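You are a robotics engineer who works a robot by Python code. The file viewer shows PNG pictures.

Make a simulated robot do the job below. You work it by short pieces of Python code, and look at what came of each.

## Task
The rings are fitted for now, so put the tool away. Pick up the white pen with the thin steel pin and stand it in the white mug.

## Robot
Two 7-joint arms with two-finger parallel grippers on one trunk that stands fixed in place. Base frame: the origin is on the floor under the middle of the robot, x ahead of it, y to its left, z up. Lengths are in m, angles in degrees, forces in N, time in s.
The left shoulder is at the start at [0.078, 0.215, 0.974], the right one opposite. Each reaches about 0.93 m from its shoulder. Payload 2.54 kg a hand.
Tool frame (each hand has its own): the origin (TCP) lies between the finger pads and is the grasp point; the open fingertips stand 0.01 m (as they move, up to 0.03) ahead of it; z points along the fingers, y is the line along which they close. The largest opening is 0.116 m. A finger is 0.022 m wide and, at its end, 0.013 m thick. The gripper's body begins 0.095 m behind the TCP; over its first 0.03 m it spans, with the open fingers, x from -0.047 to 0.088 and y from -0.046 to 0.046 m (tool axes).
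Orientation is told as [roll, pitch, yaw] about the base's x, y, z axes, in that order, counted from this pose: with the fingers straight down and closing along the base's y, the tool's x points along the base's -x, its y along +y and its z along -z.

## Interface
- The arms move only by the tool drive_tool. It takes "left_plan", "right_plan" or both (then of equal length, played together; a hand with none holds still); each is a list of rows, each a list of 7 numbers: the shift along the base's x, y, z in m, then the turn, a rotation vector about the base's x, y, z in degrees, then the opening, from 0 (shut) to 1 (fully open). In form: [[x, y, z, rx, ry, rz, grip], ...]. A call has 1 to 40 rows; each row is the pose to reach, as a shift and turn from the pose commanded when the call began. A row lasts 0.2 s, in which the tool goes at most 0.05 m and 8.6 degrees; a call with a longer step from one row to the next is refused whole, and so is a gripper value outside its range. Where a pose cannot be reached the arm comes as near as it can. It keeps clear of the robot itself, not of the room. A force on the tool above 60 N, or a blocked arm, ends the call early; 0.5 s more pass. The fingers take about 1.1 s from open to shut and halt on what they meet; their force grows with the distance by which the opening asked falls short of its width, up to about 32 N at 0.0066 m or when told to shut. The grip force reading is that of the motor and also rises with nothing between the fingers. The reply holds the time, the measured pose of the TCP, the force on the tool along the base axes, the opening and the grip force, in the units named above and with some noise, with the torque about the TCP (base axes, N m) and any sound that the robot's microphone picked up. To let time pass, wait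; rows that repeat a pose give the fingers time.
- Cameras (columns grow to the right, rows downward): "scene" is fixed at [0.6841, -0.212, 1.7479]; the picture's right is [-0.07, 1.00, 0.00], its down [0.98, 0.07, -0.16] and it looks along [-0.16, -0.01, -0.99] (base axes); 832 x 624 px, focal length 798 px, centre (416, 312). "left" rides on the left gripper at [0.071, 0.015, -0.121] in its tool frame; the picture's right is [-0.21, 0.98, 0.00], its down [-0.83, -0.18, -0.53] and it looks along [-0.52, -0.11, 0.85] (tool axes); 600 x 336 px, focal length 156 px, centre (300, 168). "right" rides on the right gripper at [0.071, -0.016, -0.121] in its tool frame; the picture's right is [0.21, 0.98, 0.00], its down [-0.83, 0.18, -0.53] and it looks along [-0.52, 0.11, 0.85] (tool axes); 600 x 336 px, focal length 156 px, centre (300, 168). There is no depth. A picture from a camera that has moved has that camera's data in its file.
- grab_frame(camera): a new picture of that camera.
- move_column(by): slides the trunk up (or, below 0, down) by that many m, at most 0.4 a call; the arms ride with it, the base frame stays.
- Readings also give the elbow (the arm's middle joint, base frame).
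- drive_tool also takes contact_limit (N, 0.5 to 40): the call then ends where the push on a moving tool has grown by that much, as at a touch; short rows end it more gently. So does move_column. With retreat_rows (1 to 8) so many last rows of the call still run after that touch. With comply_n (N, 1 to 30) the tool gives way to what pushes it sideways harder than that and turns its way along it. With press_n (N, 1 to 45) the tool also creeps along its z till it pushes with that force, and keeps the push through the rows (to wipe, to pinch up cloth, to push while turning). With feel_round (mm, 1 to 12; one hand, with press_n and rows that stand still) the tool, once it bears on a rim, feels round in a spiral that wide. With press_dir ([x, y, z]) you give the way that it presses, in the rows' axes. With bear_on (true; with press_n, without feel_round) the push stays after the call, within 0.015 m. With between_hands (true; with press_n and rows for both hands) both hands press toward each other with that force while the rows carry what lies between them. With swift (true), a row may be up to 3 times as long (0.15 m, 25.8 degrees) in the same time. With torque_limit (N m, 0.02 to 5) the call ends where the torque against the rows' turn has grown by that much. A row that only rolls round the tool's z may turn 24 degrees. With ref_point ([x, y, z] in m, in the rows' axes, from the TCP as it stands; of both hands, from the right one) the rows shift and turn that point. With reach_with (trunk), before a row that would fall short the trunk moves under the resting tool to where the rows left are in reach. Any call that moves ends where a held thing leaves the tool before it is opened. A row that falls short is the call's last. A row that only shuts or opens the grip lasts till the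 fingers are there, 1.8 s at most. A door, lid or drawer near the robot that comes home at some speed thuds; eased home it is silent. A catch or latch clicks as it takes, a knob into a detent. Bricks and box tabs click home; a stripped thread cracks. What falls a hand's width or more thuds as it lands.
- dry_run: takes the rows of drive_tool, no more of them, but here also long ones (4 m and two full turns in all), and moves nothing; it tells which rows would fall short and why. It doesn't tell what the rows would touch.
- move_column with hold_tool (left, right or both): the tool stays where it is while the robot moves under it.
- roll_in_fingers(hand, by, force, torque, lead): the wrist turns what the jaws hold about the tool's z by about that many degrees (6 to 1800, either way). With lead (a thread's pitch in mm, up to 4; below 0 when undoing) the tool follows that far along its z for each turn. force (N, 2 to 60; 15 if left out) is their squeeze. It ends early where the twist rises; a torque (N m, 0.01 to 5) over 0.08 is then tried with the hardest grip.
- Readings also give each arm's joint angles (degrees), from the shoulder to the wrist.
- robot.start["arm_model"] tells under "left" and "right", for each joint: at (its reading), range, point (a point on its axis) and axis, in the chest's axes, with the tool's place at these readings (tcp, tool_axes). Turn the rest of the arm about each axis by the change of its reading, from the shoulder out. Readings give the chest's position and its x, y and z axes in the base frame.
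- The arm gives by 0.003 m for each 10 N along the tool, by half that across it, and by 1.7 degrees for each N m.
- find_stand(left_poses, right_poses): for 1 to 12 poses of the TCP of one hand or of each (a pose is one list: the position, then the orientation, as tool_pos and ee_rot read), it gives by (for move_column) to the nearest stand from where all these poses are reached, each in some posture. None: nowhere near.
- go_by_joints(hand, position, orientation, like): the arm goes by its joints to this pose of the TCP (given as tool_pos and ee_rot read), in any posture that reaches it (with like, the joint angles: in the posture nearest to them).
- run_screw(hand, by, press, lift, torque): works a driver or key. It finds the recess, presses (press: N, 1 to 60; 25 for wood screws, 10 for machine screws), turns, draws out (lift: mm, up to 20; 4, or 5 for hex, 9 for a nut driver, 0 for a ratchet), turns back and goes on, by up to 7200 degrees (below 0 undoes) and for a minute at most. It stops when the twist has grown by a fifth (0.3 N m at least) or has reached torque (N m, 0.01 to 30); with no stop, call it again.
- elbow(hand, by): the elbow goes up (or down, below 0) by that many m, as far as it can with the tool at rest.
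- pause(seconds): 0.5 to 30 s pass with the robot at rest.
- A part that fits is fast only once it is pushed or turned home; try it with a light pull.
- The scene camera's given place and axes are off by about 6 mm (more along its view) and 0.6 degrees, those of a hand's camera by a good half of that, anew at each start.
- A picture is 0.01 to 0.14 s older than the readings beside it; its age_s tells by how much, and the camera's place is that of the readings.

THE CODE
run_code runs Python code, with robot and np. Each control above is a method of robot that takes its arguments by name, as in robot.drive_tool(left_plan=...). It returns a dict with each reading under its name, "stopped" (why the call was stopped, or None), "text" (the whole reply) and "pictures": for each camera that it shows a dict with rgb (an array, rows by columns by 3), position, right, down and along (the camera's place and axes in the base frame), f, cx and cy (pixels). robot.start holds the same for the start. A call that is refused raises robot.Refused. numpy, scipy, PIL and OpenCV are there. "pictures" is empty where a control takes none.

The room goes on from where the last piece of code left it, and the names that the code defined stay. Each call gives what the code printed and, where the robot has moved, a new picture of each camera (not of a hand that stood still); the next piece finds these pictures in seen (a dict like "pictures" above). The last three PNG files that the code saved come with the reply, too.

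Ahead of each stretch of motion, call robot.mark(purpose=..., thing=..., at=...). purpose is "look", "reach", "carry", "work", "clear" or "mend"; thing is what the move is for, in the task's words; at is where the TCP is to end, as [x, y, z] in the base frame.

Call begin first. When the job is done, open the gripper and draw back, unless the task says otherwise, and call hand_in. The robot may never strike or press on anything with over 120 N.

Request:
begin()

```text
The code runs in /workdir/runs/start0.
time: 0.0
left_tool_pos: [0.4795, 0.0514, 1.0893]
left_ee_rot: [-0.1, 0.0, 0.0]
left_ft_force: [0.3, 0.8, 1.3]
left_torque: [0.0, -0.01, -0.02]
left_width: 0.116
left_grip_force: 0.0
left_joint angles: [125.4, 21.4, -81.4, 79.3, -58.7, 115.2, -112.3]
left_elbow: [0.3464, 0.3209, 1.1704]
right_tool_pos: [0.3964, -0.3479, 1.1588]
right_ee_rot: [-0.1, 0.1, 0.0]
right_ft_force: [0.9, 0.2, 0.1]
right_torque: [0.0, -0.02, 0.02]
right_width: 0.116
right_grip_force: 0.1
right_joint angles: [-2.4, 138.1, 32.2, 83.1, 140.0, -114.0, 20.1]
right_elbow: [0.1064, -0.4402, 1.2407]
trunk travel left (down, up): [-0.211, 0.078]
chest position: [0.0472, -0.0002, 0.9735]
chest axes: [[1.0, 0.0, 0.0], [0.0, 1.0, 0.0], [0.0, 0.0, 1.0]]
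at 0 s; pictures: scene, right, left
```

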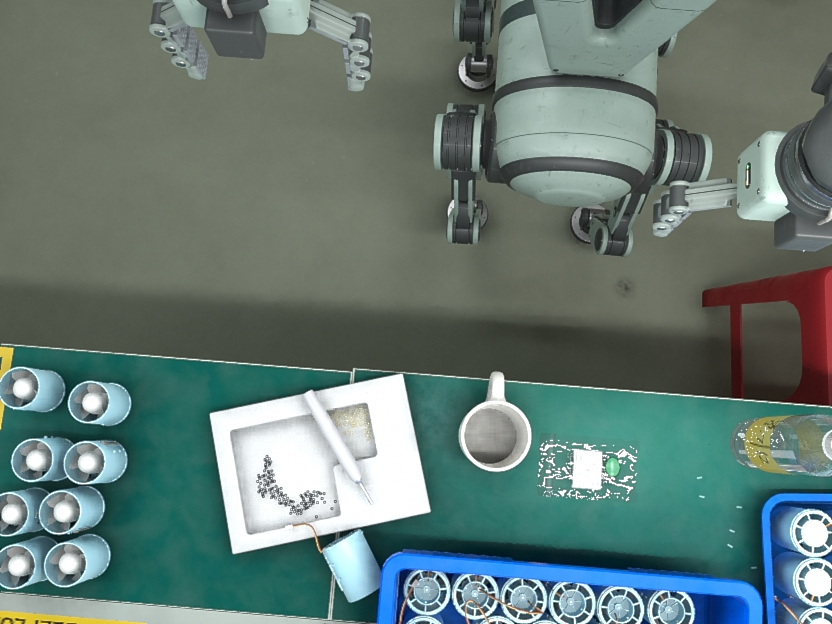

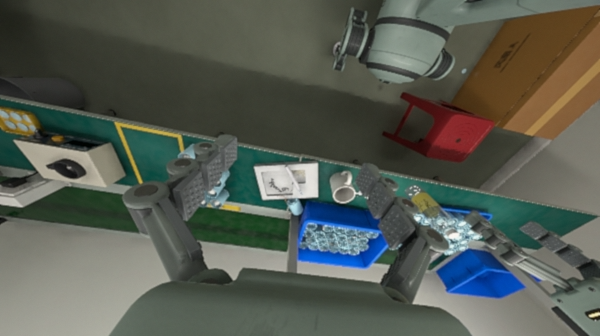

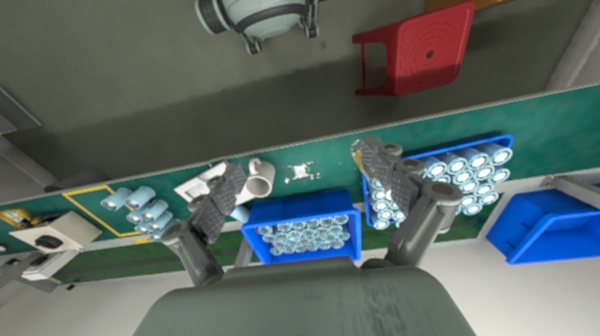

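```python
from PIL import Image
import cv2
print(robot.start.keys())
P=robot.start['pictures']
for k,p in P.items():
    print(k,{a:b for a,b in p.items() if a!='rgb'})
print(robot.start['arm_model'])
def crop(p,box,s,name):
    im=Image.fromarray(p['rgb']).crop(box)
    im=im.resize((im.width*s,im.height*s),Image.BICUBIC); im.save(name)
crop(P['scene'],(280,360,560,540),4,'a.png')
crop(P['right'],(240,140,380,230),8,'b.png')
crop(P['left'],(160,140,300,230),8,'c.png')
```

```text
dict_keys(['stopped', 'text', 'time', 'left_tool_pos', 'left_ee_rot', 'left_ft_force', 'left_torque', 'left_width', 'left_grip_force', 'left_joint angles', 'left_elbow', 'right_tool_pos', 'right_ee_rot', 'right_ft_force', 'right_torque', 'right_width', 'right_grip_force', 'right_joint angles', 'right_elbow', 'trunk travel left (down, up)', 'chest position', 'chest axes', 'pictures', 'arm_model'])
scene {'position': array([ 0.6841, -0.212 ,  1.7479]), 'right': array([-0.0735,  0.9973,  0.    ]), 'down': array([ 0.9845,  0.0725, -0.1596]), 'along': array([-0.1592, -0.0117, -0.9872]), 'f': 797.9, 'cx': 416.0, 'cy': 312.0, 'age_s': 0.029}
right {'position': array([ 0.3254, -0.3626,  1.2789]), 'right': array([-2.140e-01,  9.769e-01,  3.000e-04]), 'down': array([0.825 , 0.1806, 0.5355]), 'along': array([ 0.523 ,  0.1148, -0.8445]), 'f': 156.0, 'cx': 300.0, 'cy': 168.0, 'age_s': 0.025}
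left {'position': array([0.409 , 0.0672, 1.2088]), 'right': array([2.139e-01, 9.768e-01, 3.000e-04]), 'down': array([ 0.8255, -0.1809,  0.5347]), 'along': array([ 0.5224, -0.1141, -0.8451]), 'f': 156.0, 'cx': 300.0, 'cy': 168.0, 'age_s': 0.029}
{'left': {'at': [125.43, 21.42, -81.37, 79.29, -58.75, 115.16, -112.33], 'range': [[-66.0, 170.0], [-23.0, 147.0], [-147.0, 147.0], [2.0, 144.0], [-164.0, 164.0], [-115.0, 115.0], [-172.0, 172.0]], 'point': [[0.03, 0.1506, 0.0], [0.03, 0.215, 0.0], [0.1096, 0.2533, 0.0567], [0.2996, 0.3244, 0.1955], [0.3512, 0.244, 0.2513], [0.4309, 0.0506, 0.3498], [0.4309, 0.0505, 0.2948]], 'axis': [[0.0, -1.0, 0.0], [-0.5798, 0.0, 0.8148], [-0.7585, -0.3652, -0.5397], [0.6178, -0.1397, -0.7738], [-0.3445, 0.8365, -0.4261], [0.9248, 0.3805, -0.0007], [0.0003, 0.0012, 1.0]], 'slides': [False, False, False, False, False, False, False], 'tcp': [0.4308, 0.0503, 0.1148], 'tool_axes': [[-1.0, -0.0005, 0.0003], [-0.0005, 1.0, -0.0012], [-0.0003, -0.0012, -1.0]]}, 'right': {'at': [-2.44, 138.14, 32.21, 83.11, 140.04, -113.96, 20.12], 'range': [[-66.0, 170.0], [-23.0, 147.0], [-147.0, 147.0], [2.0, 144.0], [-164.0, 164.0], [-115.0, 115.0], [-172.0, 172.0]], 'point': [[0.03, -0.1506, 0.0], [0.03, -0.215, 0.0], [0.0333, -0.2851, 0.0781], [0.0583, -0.4406, 0.2668], [0.1502, -0.4207, 0.325], [0.3486, -0.3481, 0.419], [0.3486, -0.3481, 0.364]], 'axis': [[0.0, -1.0, 0.0], [-0.9991, 0.0, 0.0425], [0.0317, -0.6673, 0.7441], [-0.5085, 0.6302, 0.5868], [0.8581, 0.314, 0.4063], [0.3436, -0.9391, 0.0001], [0.0003, 0.0, -1.0]], 'slides': [False, False, False, False, False, False, False], 'tcp': [0.3487, -0.3481, 0.184], 'tool_axes': [[-1.0, 0.0003, -0.0003], [0.0003, 1.0, 0.0], [0.0003, 0.0, -1.0]]}}
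at 0 s; pictures: a.png, b.png, c.png
```

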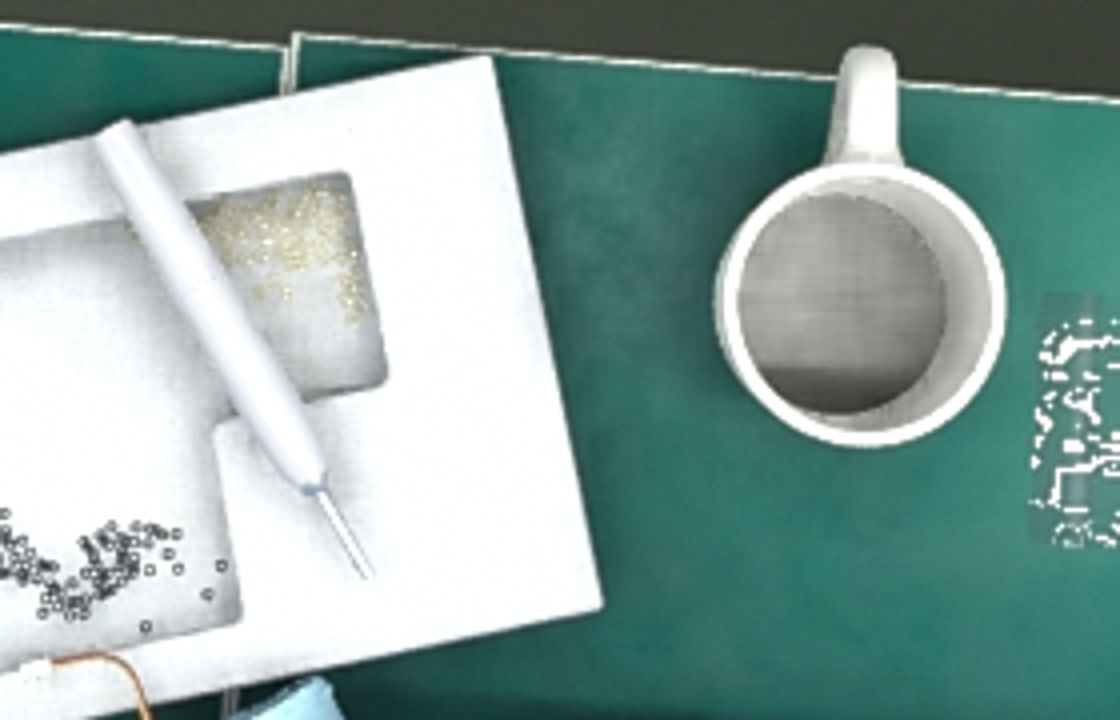

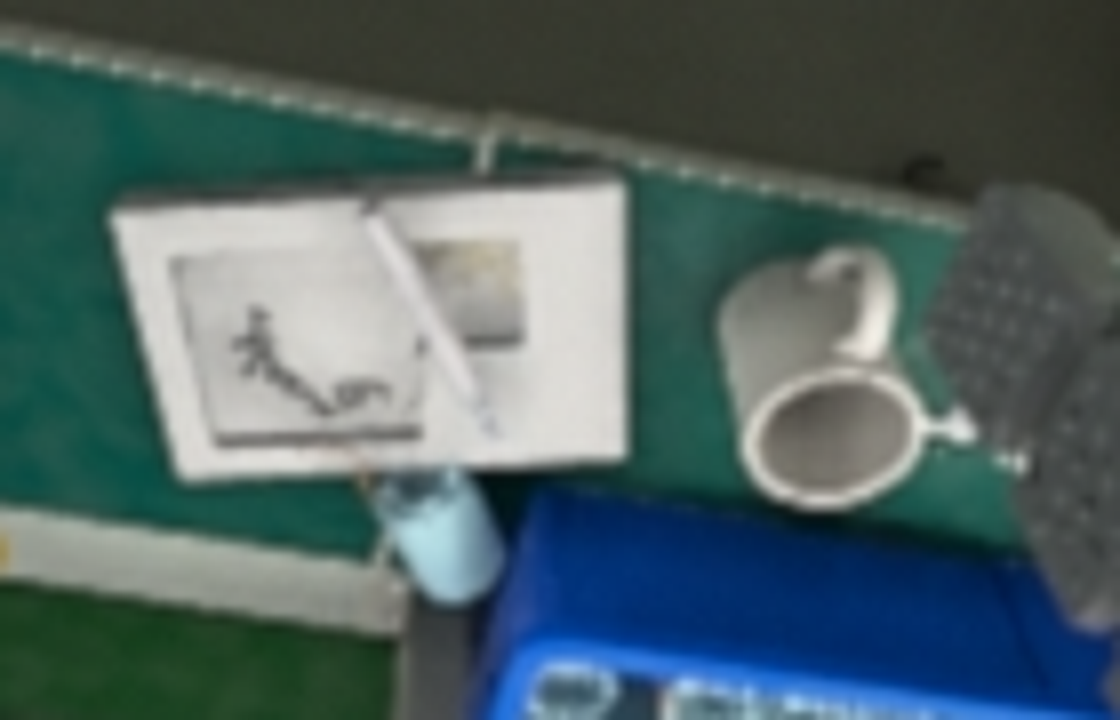

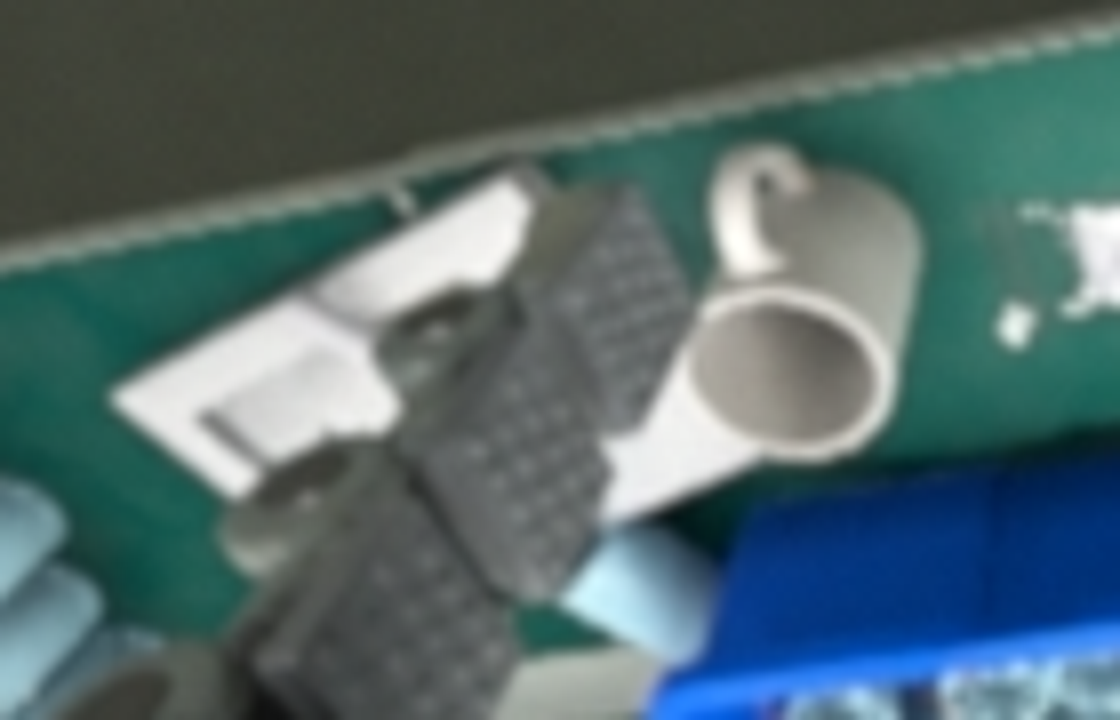

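```python
def ray(p,u,v):
    d=p['along']+p['right']*(u-p['cx'])/p['f']+p['down']*(v-p['cy'])/p['f']
    return np.array(p['position']),d/np.linalg.norm(d)
def tri(*obs):
    A=np.zeros((3,3));b=np.zeros(3);rs=[]
    for p,u,v in obs:
        o,d=ray(p,u,v);M=np.eye(3)-np.outer(d,d);A+=M;b+=M@o;rs.append((o,M))
    x=np.linalg.solve(A,b)
    return x.round(4),[round(float(np.linalg.norm(M@(x-o))),4) for o,M in rs]
def onz(p,u,v,z):
    o,d=ray(p,u,v);return o+d*(z-o[2])/d[2]
def proj(p,X):
    d=np.array(X)-p['position'];z=d@p['along']
    return np.array([p['cx']+p['f']*(d@p['right'])/z,p['cy']+p['f']*(d@p['down'])/z])
S,R_,L_=P['scene'],P['right'],P['left']
s=lambda x,y:(S,280+x/4,360+y/4)
r=lambda x,y:(R_,240+x/8,140+y/8)
l=lambda x,y:(L_,160+x/8,140+y/8)
print('TR',tri(s(492,56),r(625,183),l(510,174)))
print('BR',tri(s(603,607),r(627,458)))
print('BL',tri((S,232.5,554),r(182,480)))
print('TL',tri((S,210,413),r(110,213),l(108,400)))
print('mug',tri(s(864,304),r(833,438),l(785,373)))
print('pen butt',tri(s(113,130),r(370,210)))
print('pen neck',tri(s(315,488),r(478,403)))
print('pen tip',tri(s(368,577),r(495,437)))
print('seam',tri(s(293,36),r(490,135),l(392,185)))
print('recess',tri(s(350,172),r(520,240)),tri(s(387,382),r(524,348)))
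crop(S,(190,350,450,610),4,'a.png')
```

```text
TR (array([ 0.6047, -0.2318,  0.7672]), [0.0022, 0.0012, 0.0012])
BR (array([ 0.7645, -0.187 ,  0.779 ]), [0.0017, 0.0017])
BL (array([ 0.8303, -0.4174,  0.7796]), [0.0005, 0.0005])
TL (array([ 0.6716, -0.4654,  0.7704]), [0.0029, 0.0028, 0.0031])
mug (array([ 0.6726, -0.1205,  0.8443]), [0.0027, 0.0016, 0.0018])
pen butt (array([ 0.6362, -0.3464,  0.7823]), [0.0006, 0.0006])
pen neck (array([ 0.7362, -0.2747,  0.7879]), [0.0011, 0.0011])
pen tip (array([ 0.7614, -0.2586,  0.7822]), [0.0002, 0.0002])
seam (array([ 0.6038, -0.296 ,  0.7493]), [0.0029, 0.0011, 0.0038])
recess (array([ 0.6428, -0.2736,  0.7743]), [0.0004, 0.0004]) (array([ 0.7044, -0.2571,  0.7771]), [0.0005, 0.0005])
at 0 s; pictures: a.png
```

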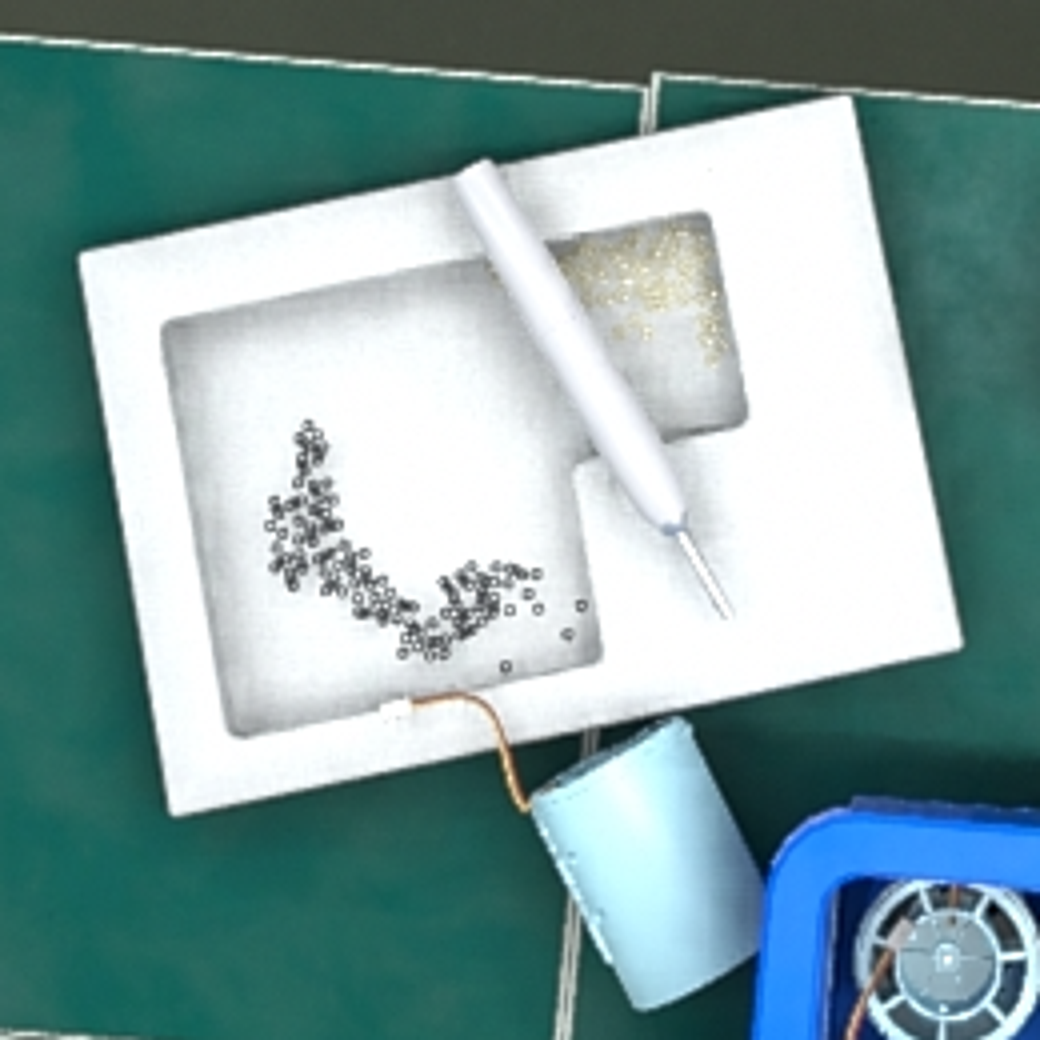

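```python
from scipy.spatial.transform import Rotation as Rot, Slerp
R0=np.diag([-1.,1,-1])
def E(r,p,y): return Rot.from_euler('xyz',[r,p,y],degrees=True)
def axes(Q): return Q.as_matrix()@R0
butt=onz(*s(113,128),0.781); tip=onz(*s(368,577),0.781)
d=(tip-butt);Lp=np.linalg.norm(d);d/=Lp;yaw=np.degrees(np.arctan2(d[1],d[0]));print(butt,tip,Lp,yaw)
cmd_p=np.array(robot.start['right_tool_pos']);cmd_Q=E(*robot.start['right_ee_rot']);cmd_g=1.0
def row(p,Q,g): return list(map(float,list(np.array(p)-cmd_p)+list((Q*cmd_Q.inv()).as_rotvec(degrees=True))+[g]))
Qg=E(0,-40,yaw);zg=axes(Qg)[:,2];print(zg)
G=butt+0.036*d-0.025*zg
pre=G-0.04*zg+[0,0,0.035]
print(G,pre)
for y2 in (35,0,-20,-40,-60,-80):
    Qr=E(0,30,y2);dd=np.array([np.cos(np.radians(y2)),np.sin(np.radians(y2)),0])
    Tr=np.array([0.673,-0.12,0.757+0.11])-0.03*dd-0.025*axes(Qr)[:,2]
    o=robot.dry_run(right_plan=[row(pre,Qg,.4),row(G,Qg,.4),row(G+[0,0,.08],Qg,.4),row(Tr+[0,0,.12],Qr,.4),row(Tr,Qr,.4)])
    print(y2,Tr.round(3),o['text'])
```

```text
[ 0.63536446 -0.3460745   0.781     ] [ 0.76146245 -0.25840736  0.781     ] 0.153578096124282 34.808196663512675
[ 0.52777205  0.36692312 -0.76604444]
[ 0.65172859 -0.33469766  0.80015111] [ 0.63061771 -0.34937458  0.86579289]
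35 [ 0.659 -0.13   0.889] right hand would fall short: row 4, 5 (row 4: joint 1, 2 at its end (1 is at the shoulder); short by 0.113 m and 34.0 degrees; no clear posture reaches the last pose from here; it does with the tool turned by [17.0, -25.0, 0.0] degrees about the base axes; with reach_with the robot looks for a place from which the rows are in reach)
0 [ 0.656 -0.12   0.889] right hand would fall short: row 4, 5 (row 4: joint 1, 2 at its end (1 is at the shoulder); short by 0.115 m and 35.0 degrees; no clear posture reaches the last pose from here; it does with the tool turned by [18.0, -21.0, -11.0] degrees about the base axes; with reach_with the robot looks for a place from which the rows are in reach)
-20 [ 0.657 -0.114  0.889] right hand would fall short: row 4, 5 (row 4: joint 1, 2 at its end (1 is at the shoulder); short by 0.114 m and 39.0 degrees; no clear posture reaches the last pose from here; it does with the tool turned by [24.0, -9.0, -15.0] degrees about the base axes; with reach_with the robot looks for a place from which the rows are in reach)
-40 [ 0.66  -0.109  0.889] right hand would fall short: row 4, 5 (row 4: joint 1, 2 at its end (1 is at the shoulder); short by 0.109 m and 41.0 degrees; another posture of the arm reaches the last pose; with reach_with the robot looks for a place from which the rows are in reach)
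-60 [ 0.664 -0.105  0.889] right hand would fall short: row 4, 5 (row 4: joint 1, 2 at its end (1 is at the shoulder); short by 0.101 m and 43.0 degrees; another posture of the arm reaches the last pose; with reach_with the robot looks for a place from which the rows are in reach)
-80 [ 0.67  -0.103  0.889] right hand would fall short: row 4, 5 (row 4: joint 1, 2 at its end (1 is at the shoulder); short by 0.086 m and 41.0 degrees; another posture of the arm reaches the last pose; with reach_with the robot looks for a place from which the rows are in reach)
at 0 s; pictures: scene
```

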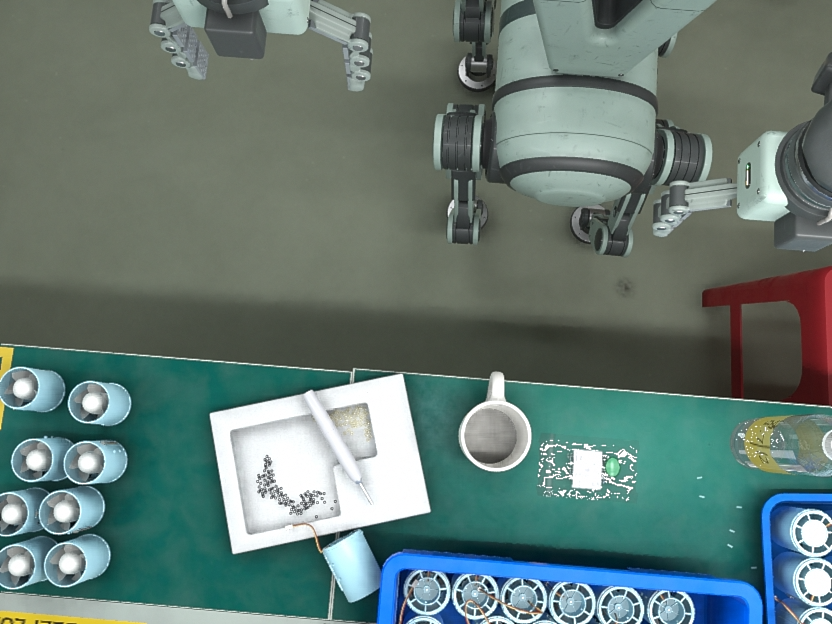

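```python
from scipy.optimize import least_squares
M=robot.start['arm_model']['right'];at=np.array(M['at']);rng=np.array(M['range']);pts=np.array(M['point']);axs=np.array(M['axis'])
chest=np.array(robot.start['chest position'])
def fk(q,dz=0):
    Rm=np.eye(3);t=np.zeros(3);J=[]
    for i in range(7):
        J.append(Rm@pts[i]+t+chest+[0,0,dz])
        Ri=Rot.from_rotvec(axs[i]/np.linalg.norm(axs[i])*np.radians(q[i]-at[i])).as_matrix()
        t=t+Rm@(pts[i]-Ri@pts[i]);Rm=Rm@Ri
    return Rm@np.array(M['tcp'])+t+chest+[0,0,dz],Rm@np.array(M['tool_axes']).T,np.array(J)
def ik(p,Q,q0,dz=0,w=1e-4,m=3):
    A=axes(Q)
    def f(q):
        x,Rm,_=fk(q,dz)
        return np.r_[x-p,0.3*Rot.from_matrix(Rm@A.T).as_rotvec(),w*np.radians(q-q0)*10]
    q0=np.clip(q0,rng[:,0]+m+.01,rng[:,1]-m-.01)
    o=least_squares(f,q0,bounds=(rng[:,0]+m,rng[:,1]-m),x_scale=50)
    return o.x,np.linalg.norm(o.fun[:6])
def relpose(y2,pitch=30):
    Qr=E(0,pitch,y2);dd=np.array([np.cos(np.radians(y2)),np.sin(np.radians(y2)),0])
    return np.array([0.673,-0.12,0.757+0.11])-0.03*dd-0.025*axes(Qr)[:,2],Qr
rs=np.random.RandomState(0)
def show(p,Q,n=10):
    out=[]
    for i in range(n):
        q,e=ik(p,Q,rs.uniform(rng[:,0],rng[:,1]) if i else at)
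        if e<1e-3: out.append((q.round(0).tolist(),fk(q)[2][3].round(2).tolist(),i))
    for o in sorted(out):print('  ',o)
print('pre');show(pre,Qg,20)
for y2 in(-20,-50,-80):
    T,Q=relpose(y2);print(y2);show(T+[0,0,.11],Q,14)
```

```text
pre
   ([-37.0, 114.0, 33.0, 97.0, 123.0, -44.0, -22.0], [0.18, -0.53, 1.09], 0)
   ([-33.0, 117.0, 27.0, 97.0, 127.0, -41.0, -25.0], [0.18, -0.52, 1.1], 18)
   ([-25.0, 141.0, -2.0, 97.0, 2.0, 30.0, 116.0], [0.21, -0.44, 1.21], 12)
   ([45.0, 30.0, 10.0, 97.0, 52.0, -112.0, -25.0], [0.3, -0.39, 0.77], 19)
   ([45.0, 30.0, 10.0, 97.0, 52.0, -112.0, -25.0], [0.3, -0.39, 0.78], 9)
   ([48.0, 58.0, -18.0, 97.0, 80.0, -85.0, -13.0], [0.23, -0.51, 0.86], 6)
   ([58.0, 67.0, -36.0, 97.0, 89.0, -75.0, -12.0], [0.21, -0.53, 0.91], 13)
   ([91.0, -20.0, 80.0, 97.0, 128.0, 112.0, 80.0], [0.41, -0.11, 0.98], 3)
   ([91.0, -20.0, 80.0, 97.0, 128.0, 112.0, 80.0], [0.41, -0.11, 0.98], 16)
   ([105.0, 74.0, -96.0, 97.0, -76.0, 58.0, 166.0], [0.19, -0.55, 1.0], 2)
   ([108.0, -20.0, 100.0, 97.0, -68.0, -98.0, -108.0], [0.4, -0.11, 1.07], 7)
   ([123.0, -15.0, 119.0, 97.0, 97.0, 82.0, 67.0], [0.37, -0.14, 1.15], 17)
   ([142.0, 2.0, 144.0, 97.0, 75.0, 57.0, 69.0], [0.31, -0.24, 1.24], 11)
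-20
-50
-80
   ([98.0, 18.0, -53.0, 44.0, 97.0, -112.0, 116.0], [0.41, -0.31, 1.03], 11)
   ([103.0, 21.0, -69.0, 44.0, -69.0, 106.0, -65.0], [0.4, -0.32, 1.06], 10)
   ([109.0, 22.0, -86.0, 44.0, -56.0, 101.0, -68.0], [0.39, -0.33, 1.08], 6)
   ([121.0, -19.0, 121.0, 44.0, -97.0, -112.0, 68.0], [0.37, -0.12, 1.14], 4)
   ([121.0, -19.0, 121.0, 44.0, 83.0, 112.0, -112.0], [0.37, -0.12, 1.14], 2)
at 0 s; pictures: none, as the robot has not moved
```

```python
a=45
Qg=E(0,-a,yaw);zg=axes(Qg)[:,2]
G=butt+0.036*d-0.025*zg
pre=G-0.03*zg+[0,0,0.05]
print(G,pre)
qpre,e=ik(pre,Qg,np.array([65,55,-35,97,85,-75,-12.]));print(qpre.round(),e,fk(qpre)[2][3].round(2))
for t in np.linspace(0,1,9):
    x,Rm,J=fk(at+(qpre-at)*t);print(' ',x.round(3),Rm[:,2].round(2),J[3].round(2))
for y2 in(-70,-85,-100):
    T,Q=relpose(y2,25);q=qpre.copy();print(y2)
    way=[(G,Qg),(G+[0,0,.06],Qg)]+[((G+[0,0,.06])*(1-t)+(T+[0,0,.115])*t,E(0,-a+(25+a)*t,yaw+(y2-yaw)*t)) for t in np.linspace(.2,1,5)]+[(T,Q)]
    for p,Q_ in way:
        q,e=ik(p,Q_,q);print('  ',q.round(),round(e,4),fk(q)[2][3].round(2))
```

```text
[ 0.65040833 -0.33561554  0.79867767] [ 0.63299086 -0.3477247   0.86989087]
[ 53.  69. -33.  98.  90. -69. -13.] 2.7431179439563722e-06 [ 0.2  -0.54  0.91]
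  [ 0.396 -0.348  1.158] [ 0.  0. -1.] [ 0.11 -0.44  1.24]
  [ 0.402 -0.416  1.132] [ 0.12  0.06 -0.99] [ 0.08 -0.48  1.2 ]
  [ 0.412 -0.472  1.092] [ 0.23  0.11 -0.97] [ 0.06 -0.51  1.16]
  [ 0.429 -0.509  1.043] [ 0.31  0.16 -0.94] [ 0.05 -0.54  1.11]
  [ 0.457 -0.524  0.991] [ 0.38  0.2  -0.9 ] [ 0.06 -0.56  1.06]
  [ 0.495 -0.515  0.941] [ 0.44  0.25 -0.86] [ 0.08 -0.56  1.01]
  [ 0.541 -0.481  0.902] [ 0.49  0.29 -0.82] [ 0.11 -0.56  0.96]
  [ 0.589 -0.425  0.877] [ 0.54  0.35 -0.77] [ 0.15 -0.56  0.93]
  [ 0.633 -0.348  0.87 ] [ 0.58  0.4  -0.71] [ 0.2  -0.54  0.91]
-70
   [ 47.  66. -36.  97.  86. -61. -15.] 0.0 [ 0.2  -0.53  0.88]
   [ 54.  65. -35.  96.  87. -69. -13.] 0.0 [ 0.21 -0.53  0.9 ]
   [ 71.  52. -44.  98.  69. -93.  21.] 0.0 [ 0.3  -0.48  0.91]
   [  84.   37.  -52.   84.   66. -112.   43.] 0.0 [ 0.37 -0.41  0.96]
   [ 102.   28.  -75.   63.   88. -112.   64.] 0.0 [ 0.39 -0.36  1.05]
   [ 110.   18.  -88.   42.  109. -112.   79.] 0.0 [ 0.4  -0.3   1.09]
   [ 109.   16.  -83.   35.  118. -110.  101.] 0.0 [ 0.4  -0.29  1.09]
   [ 99.  24. -84.  52. 116. -98. 103.] 0.0 [ 0.4  -0.34  1.03]
-85
   [ 47.  66. -36.  97.  86. -61. -15.] 0.0 [ 0.2  -0.53  0.88]
   [ 54.  65. -35.  96.  87. -69. -13.] 0.0 [ 0.21 -0.53  0.9 ]
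   [ 71.  52. -44.  98.  67. -94.  24.] 0.0 [ 0.3  -0.48  0.91]
   [  86.   36.  -54.   83.   66. -112.   50.] 0.0 [ 0.37 -0.41  0.96]
   [ 103.   27.  -76.   62.   88. -112.   72.] 0.0 [ 0.39 -0.36  1.05]
   [ 108.   19.  -81.   44.  103. -112.   92.] 0.0 [ 0.4  -0.31  1.08]
   [ 107.   21.  -76.   46.  112. -104.  120.] 0.0 [ 0.4  -0.32  1.07]
   [ 96.  28. -78.  60. 109. -93. 122.] 0.0 [ 0.39 -0.36  1.01]
-100
   [ 47.  66. -36.  97.  86. -61. -15.] 0.0 [ 0.2  -0.53  0.88]
   [ 54.  65. -35.  96.  87. -69. -13.] 0.0 [ 0.21 -0.53  0.9 ]
   [ 71.  51. -45.  98.  65. -95.  27.] 0.0 [ 0.3  -0.48  0.91]
   [  87.   36.  -57.   82.   67. -112.   56.] 0.0 [ 0.37 -0.41  0.97]
   [ 103.   26.  -76.   60.   88. -112.   80.] 0.0 [ 0.39 -0.35  1.05]
   [ 105.   20.  -75.   46.   98. -112.  105.] 0.0 [ 0.4  -0.32  1.07]
   [ 104.   24.  -69.   55.  104. -101.  138.] 0.0 [ 0.39 -0.34  1.06]
   [ 92.  30. -71.  67. 101. -90. 140.] 0.0 [ 0.39 -0.37  0.99]
at 0 s; pictures: none, as the robot has not moved
```

```python
pre0=G-0.04*zg+[0,0,0.085]
q0,e=ik(pre0,Qg,np.array([65,62,-38,100,88,-78,-12.]));print(pre0,q0.round(),e)
robot.mark(purpose='reach',thing='white pen',at=G.round(4).tolist())
o=robot.go_by_joints(hand='right',position=pre0.tolist(),orientation=[0,-a,float(yaw)],like=q0.tolist())
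print(o['text'])
cmd_p=pre0.copy();cmd_Q=Qg
```

```text
[ 0.62718503 -0.35176108  0.91196194] [ 61.  69. -35.  97.  92. -74. -12.] 1.3705073468070261e-06
time: 3.0
left_tool_pos: [0.4795, 0.0514, 1.0894]
left_ee_rot: [-0.1, 0.0, 0.0]
left_ft_force: [-0.4, -0.1, -0.6]
left_torque: [0.03, 0.01, -0.02]
left_width: 0.116
left_grip_force: 0.1
left_joint angles: [125.5, 21.4, -81.4, 79.2, -58.7, 115.2, -112.4]
left_elbow: [0.3438, 0.3257, 1.1682]
right_tool_pos: [0.6273, -0.3527, 0.9116]
right_ee_rot: [0.1, -45.0, 34.9]
right_ft_force: [-0.2, -0.1, -0.8]
right_torque: [-0.03, -0.05, 0.0]
right_width: 0.116
right_grip_force: 0.0
right_joint angles: [62.9, 70.4, -38.5, 97.3, 93.8, -72.6, -12.6]
right_elbow: [0.2017, -0.5393, 0.9285]
trunk travel left (down, up): [-0.211, 0.078]
chest position: [0.0478, -0.0015, 0.9731]
chest axes: [[1.0, 0.0001, 0.0001], [-0.0001, 1.0, 0.0], [-0.0001, 0.0, 1.0]]
at 3 s; pictures: scene, right
```

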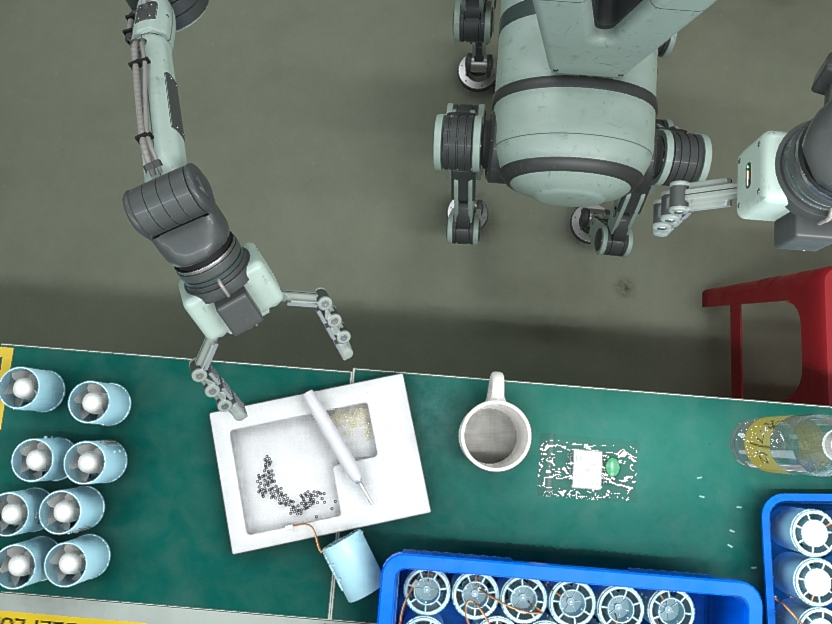

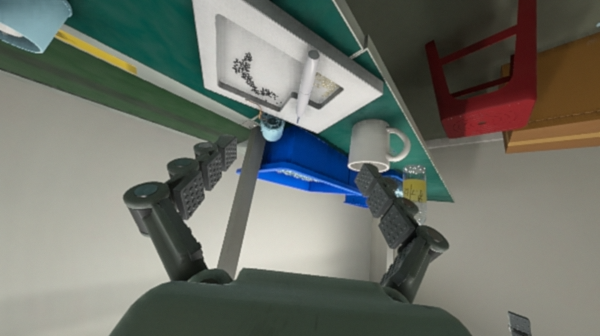

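```python
P1=dict(seen);o1=o
crop(P1['scene'],(170,270,410,450),5,'a.png')
crop(P1['right'],(260,30,420,190),7,'b.png')
A=axes(E(*o['right_ee_rot']));tp=np.array(o['right_tool_pos'])
for sy in(-1,1):
  for x in (-.011,.011):
    X=tp+A@[x,sy*.058,0.01];print(sy,x,((proj(P1['scene'],X)-[170,270])*5).round(),proj(P1['right'],X).round(1))
print((proj(P1['right'],butt)-[260,30])*7,(proj(P1['right'],tip)-[260,30])*7)
crop(P1['right'],(160,120,440,260),4,'c.png')
```

```text
-1 -0.011 [371. 735.] [236.1 156.3]
-1 0.011 [352. 674.] [236.1 134.5]
1 -0.011 [855. 451.] [351.2 177.5]
1 0.011 [826. 396.] [360.  159.3]
[384.17401187 193.3345185 ] [258.77958003 647.90321027]
at 3 s; pictures: a.png, b.png, c.png
```

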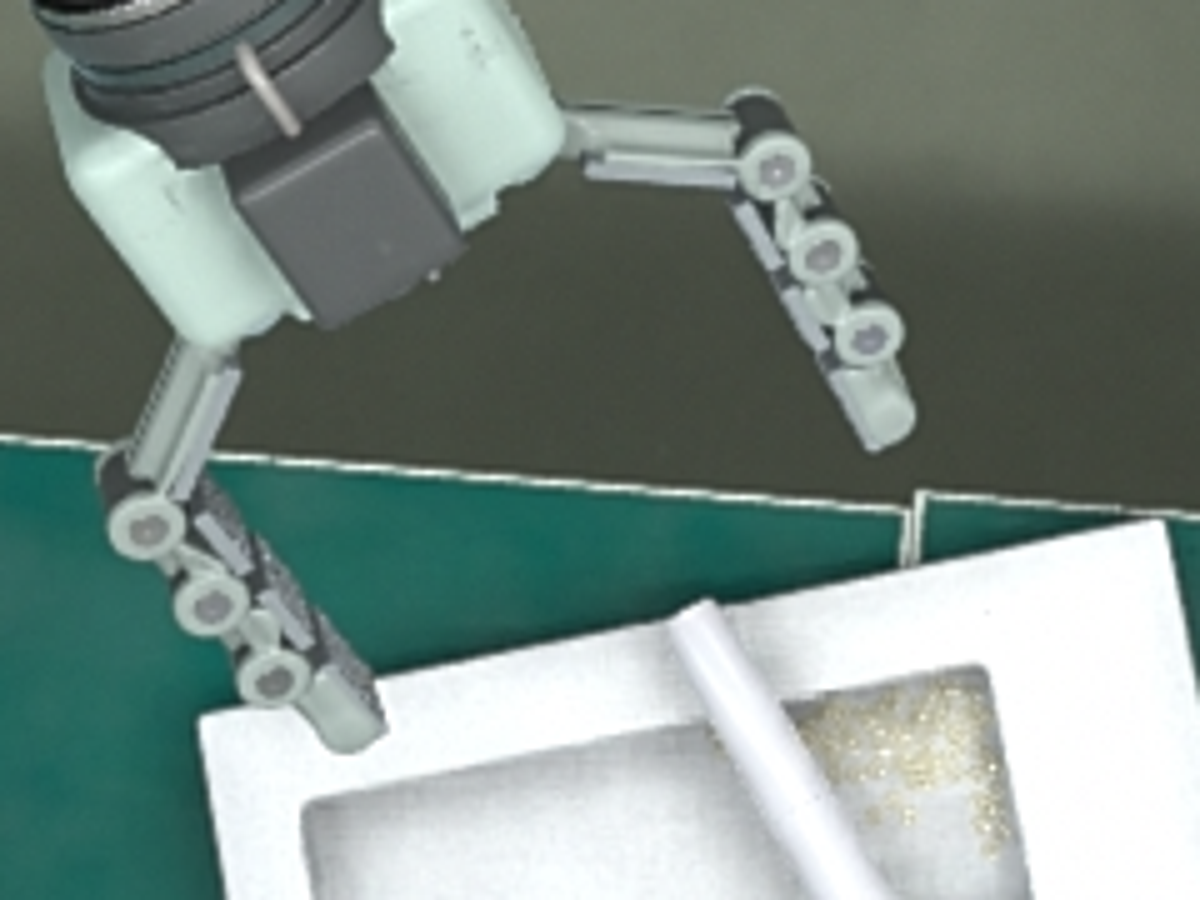

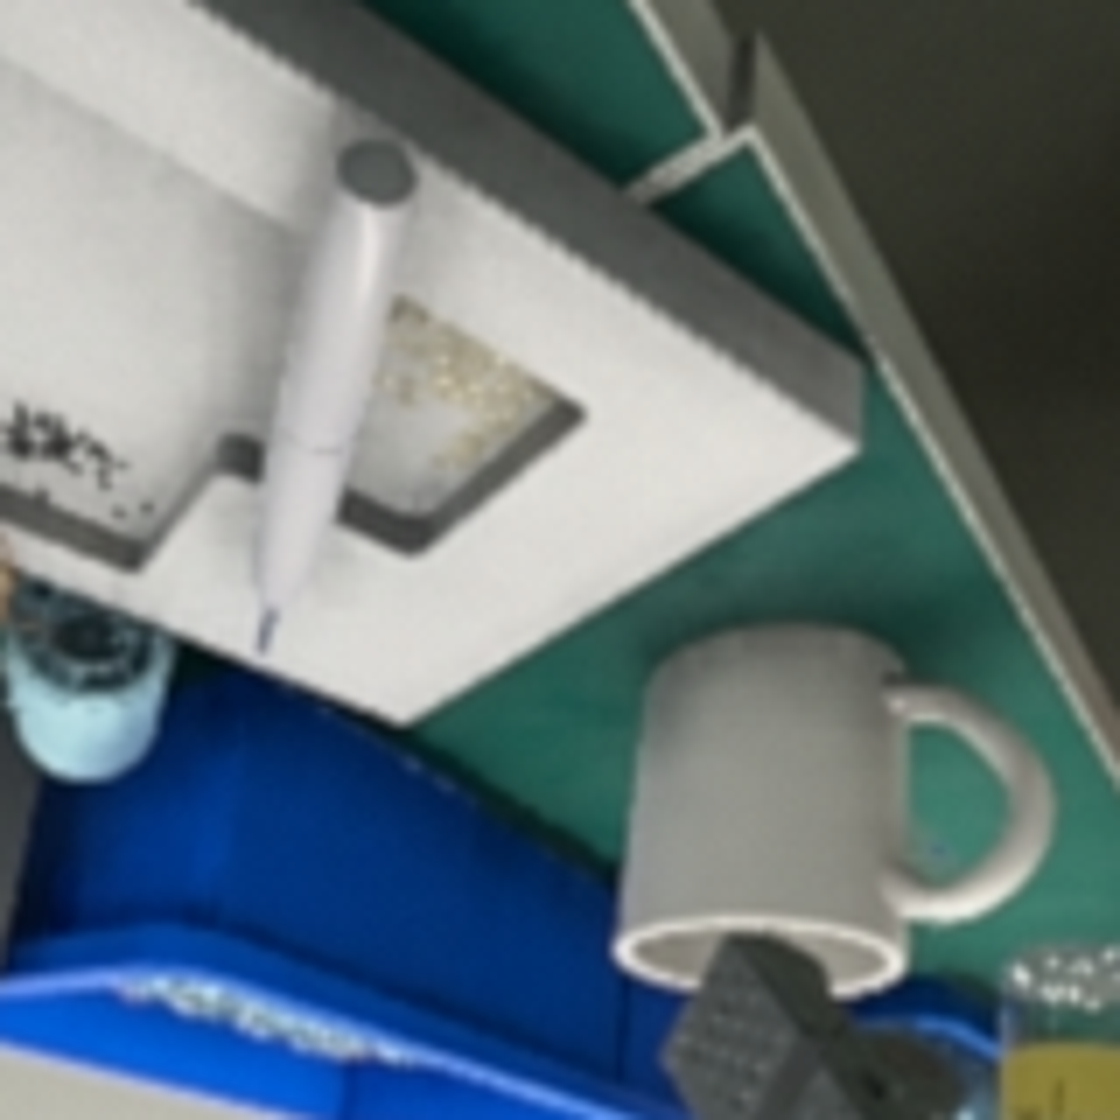

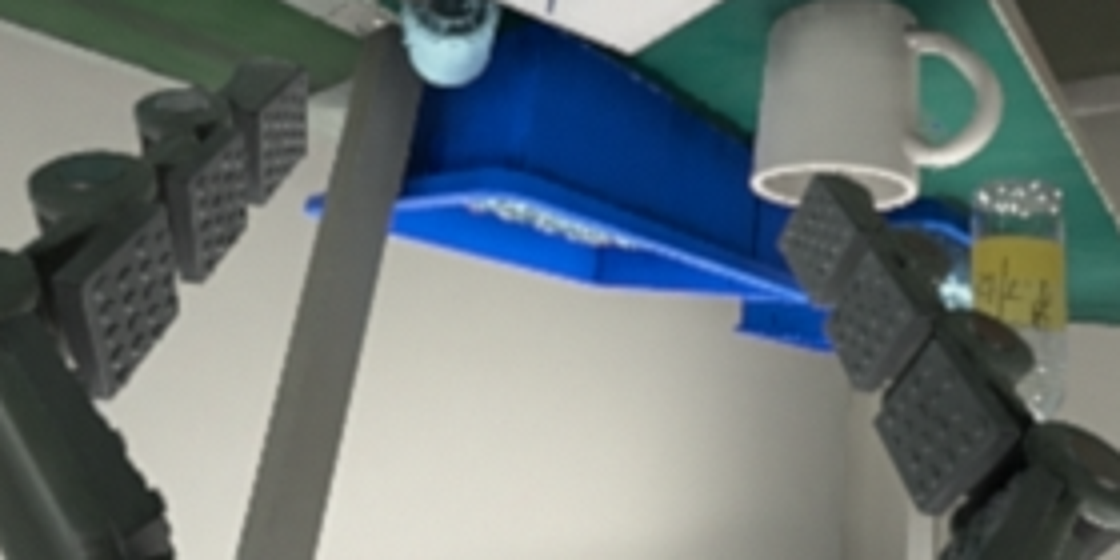

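```python
Sc=dict(S);Sc['cx']=416+3.4
sc=lambda x,y:(Sc,280+x/4,360+y/4)
r1=lambda x,y:(P1['right'],260+x/7,30+y/7)
for n,a_,b_,c_ in [('butt',(113,128),(376,172),(370,207)),('tip',(368,578),(262,652),(495,437)),('TR',(492,56),(860,448),(625,183)),('BR',(603,607),(405,727),(627,458)),('rec1',(350,172),(588,412),(520,240)),('rec2',(387,382),(415,557),(524,348)),('seam',(293,36),(748,130),(490,135))]:
    print(n,tri(sc(*a_),r1(*b_)),tri(r(*c_),r1(*b_)))
print('mug',tri(sc(864,304),r1(758,957)),tri(sc(864,304),r1(758,957),r(833,438),l(785,373)))
print('rec floor',tri(sc(387,382),r1(420,517)))
print('TR foot',tri(sc(492,56),r1(865,368)))
```

```text
butt (array([ 0.6351, -0.3498,  0.7801]), [0.0008, 0.0008]) (array([ 0.6377, -0.3471,  0.7765]), [0.0006, 0.0006])
tip (array([ 0.7604, -0.2606,  0.7836]), [0.0022, 0.0022]) (array([ 0.7597, -0.2589,  0.7835]), [0.0006, 0.0006])
TR (array([ 0.6026, -0.2369,  0.7731]), [0.0026, 0.0026]) (array([ 0.6025, -0.2315,  0.7701]), [0.0008, 0.0008])
BR (array([ 0.764 , -0.191 ,  0.7762]), [0.0022, 0.0022]) (array([ 0.7695, -0.1827,  0.7716]), [0.0006, 0.0006])
rec1 (array([ 0.6417, -0.2772,  0.7721]), [0.0019, 0.0019]) (array([ 0.6442, -0.2723,  0.7688]), [0.0016, 0.0016])
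rec2 (array([ 0.7033, -0.2603,  0.7733]), [0.0023, 0.0023]) (array([ 0.7073, -0.2548,  0.77  ]), [0.0019, 0.0019])
seam (array([ 0.5994, -0.2998,  0.7518]), [0.0024, 0.0024]) (array([ 0.5992, -0.2976,  0.7521]), [0.002, 0.002])
mug (array([ 0.6691, -0.1257,  0.8472]), [0.0035, 0.0035]) (array([ 0.6709, -0.1214,  0.8457]), [0.0058, 0.0034, 0.0019, 0.0034])
rec floor (array([ 0.7034, -0.2608,  0.7614]), [0.0025, 0.0025])
TR foot (array([ 0.6014, -0.2376,  0.7542]), [0.0022, 0.0022])
at 3 s; pictures: none, as the robot has not moved
```

```python
def drive(way,**kw):
    global cmd_p,cmd_Q,cmd_g
    o=robot.drive_tool(right_plan=[row(*w) for w in way],**kw)
    if o['stopped'] is None: cmd_p,cmd_Q,cmd_g=np.array(way[-1][0]),way[-1][1],way[-1][2]
    else: cmd_p,cmd_Q=np.array(o['right_tool_pos']),E(*o['right_ee_rot'])
    print('\n'.join(x for x in o['text'].split('\n') if not x.startswith(('left','chest axes'))));print('stopped',o['stopped'])
    return o
ease=lambda t:t*t*(3-2*t)
butt=np.array([0.6355,-0.3490,0.780])
G=butt+0.048*d-0.027*zg+[0,0,-0.002]
pre=G-0.012*zg+[0,0,0.028]
print(G,pre)
robot.mark(purpose='reach',thing='white pen',at=G.round(4).tolist())
p0=cmd_p.copy()
o=drive([(p0+(pre-p0)*ease(t),Qg,1+(0.33-1)*min(1,t*1.2)) for t in np.linspace(0,1,7)[1:]])
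P2={k:robot.grab_frame(camera=k)['pictures'][k] for k in('scene','right')};o2=o
crop(P2['scene'],(250,340,410,520),6,'a.png')
crop(P2['right'],(220,70,400,230),6,'b.png')
# pen profile
n_=np.array([-d[1],d[0],0]);b0=onz(*s(113,128),0.781)
ss,tt=np.meshgrid(np.arange(-.01,.165,.00015),np.arange(-.03,.03,.00015))
X=b0+ss[...,None]*d+tt[...,None]*n_-S['position'];zz=X@S['along']
im=cv2.remap(S['rgb'],(S['cx']-.5+S['f']*(X@S['right'])/zz).astype('f4'),(S['cy']-.5+S['f']*(X@S['down'])/zz).astype('f4'),cv2.INTER_CUBIC)
im=np.clip((im.astype(float)-130)*2,0,255).astype('u1')
for k in range(16): cv2.line(im,(int((k*.01+.01)/.00015),0),(int((k*.01+.01)/.00015),20),(255,0,0))
Image.fromarray(im).save('c.png')
```

```text
[ 0.65923552 -0.33249835  0.79709188] [ 0.65226853 -0.33734201  0.83357716]
time: 4.6
right_tool_pos: [0.6529, -0.337, 0.8334]
right_ee_rot: [0.3, -45.0, 34.9]
right_ft_force: [0.3, 0.1, 0.0]
right_torque: [0.0, -0.01, 0.0]
right_width: 0.0388
right_grip_force: 0.1
right_joint angles: [55.2, 67.6, -41.0, 96.2, 89.7, -63.5, -14.6]
right_elbow: [0.2052, -0.5343, 0.9034]
right joints allow a turn about the tool's z of: [180.0, -150.0]
trunk travel left (down, up): [-0.211, 0.078]
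chest position: [0.0478, -0.0015, 0.9731]
stopped None
at 5 s; pictures: scene, right, a.png, b.png, c.png
```

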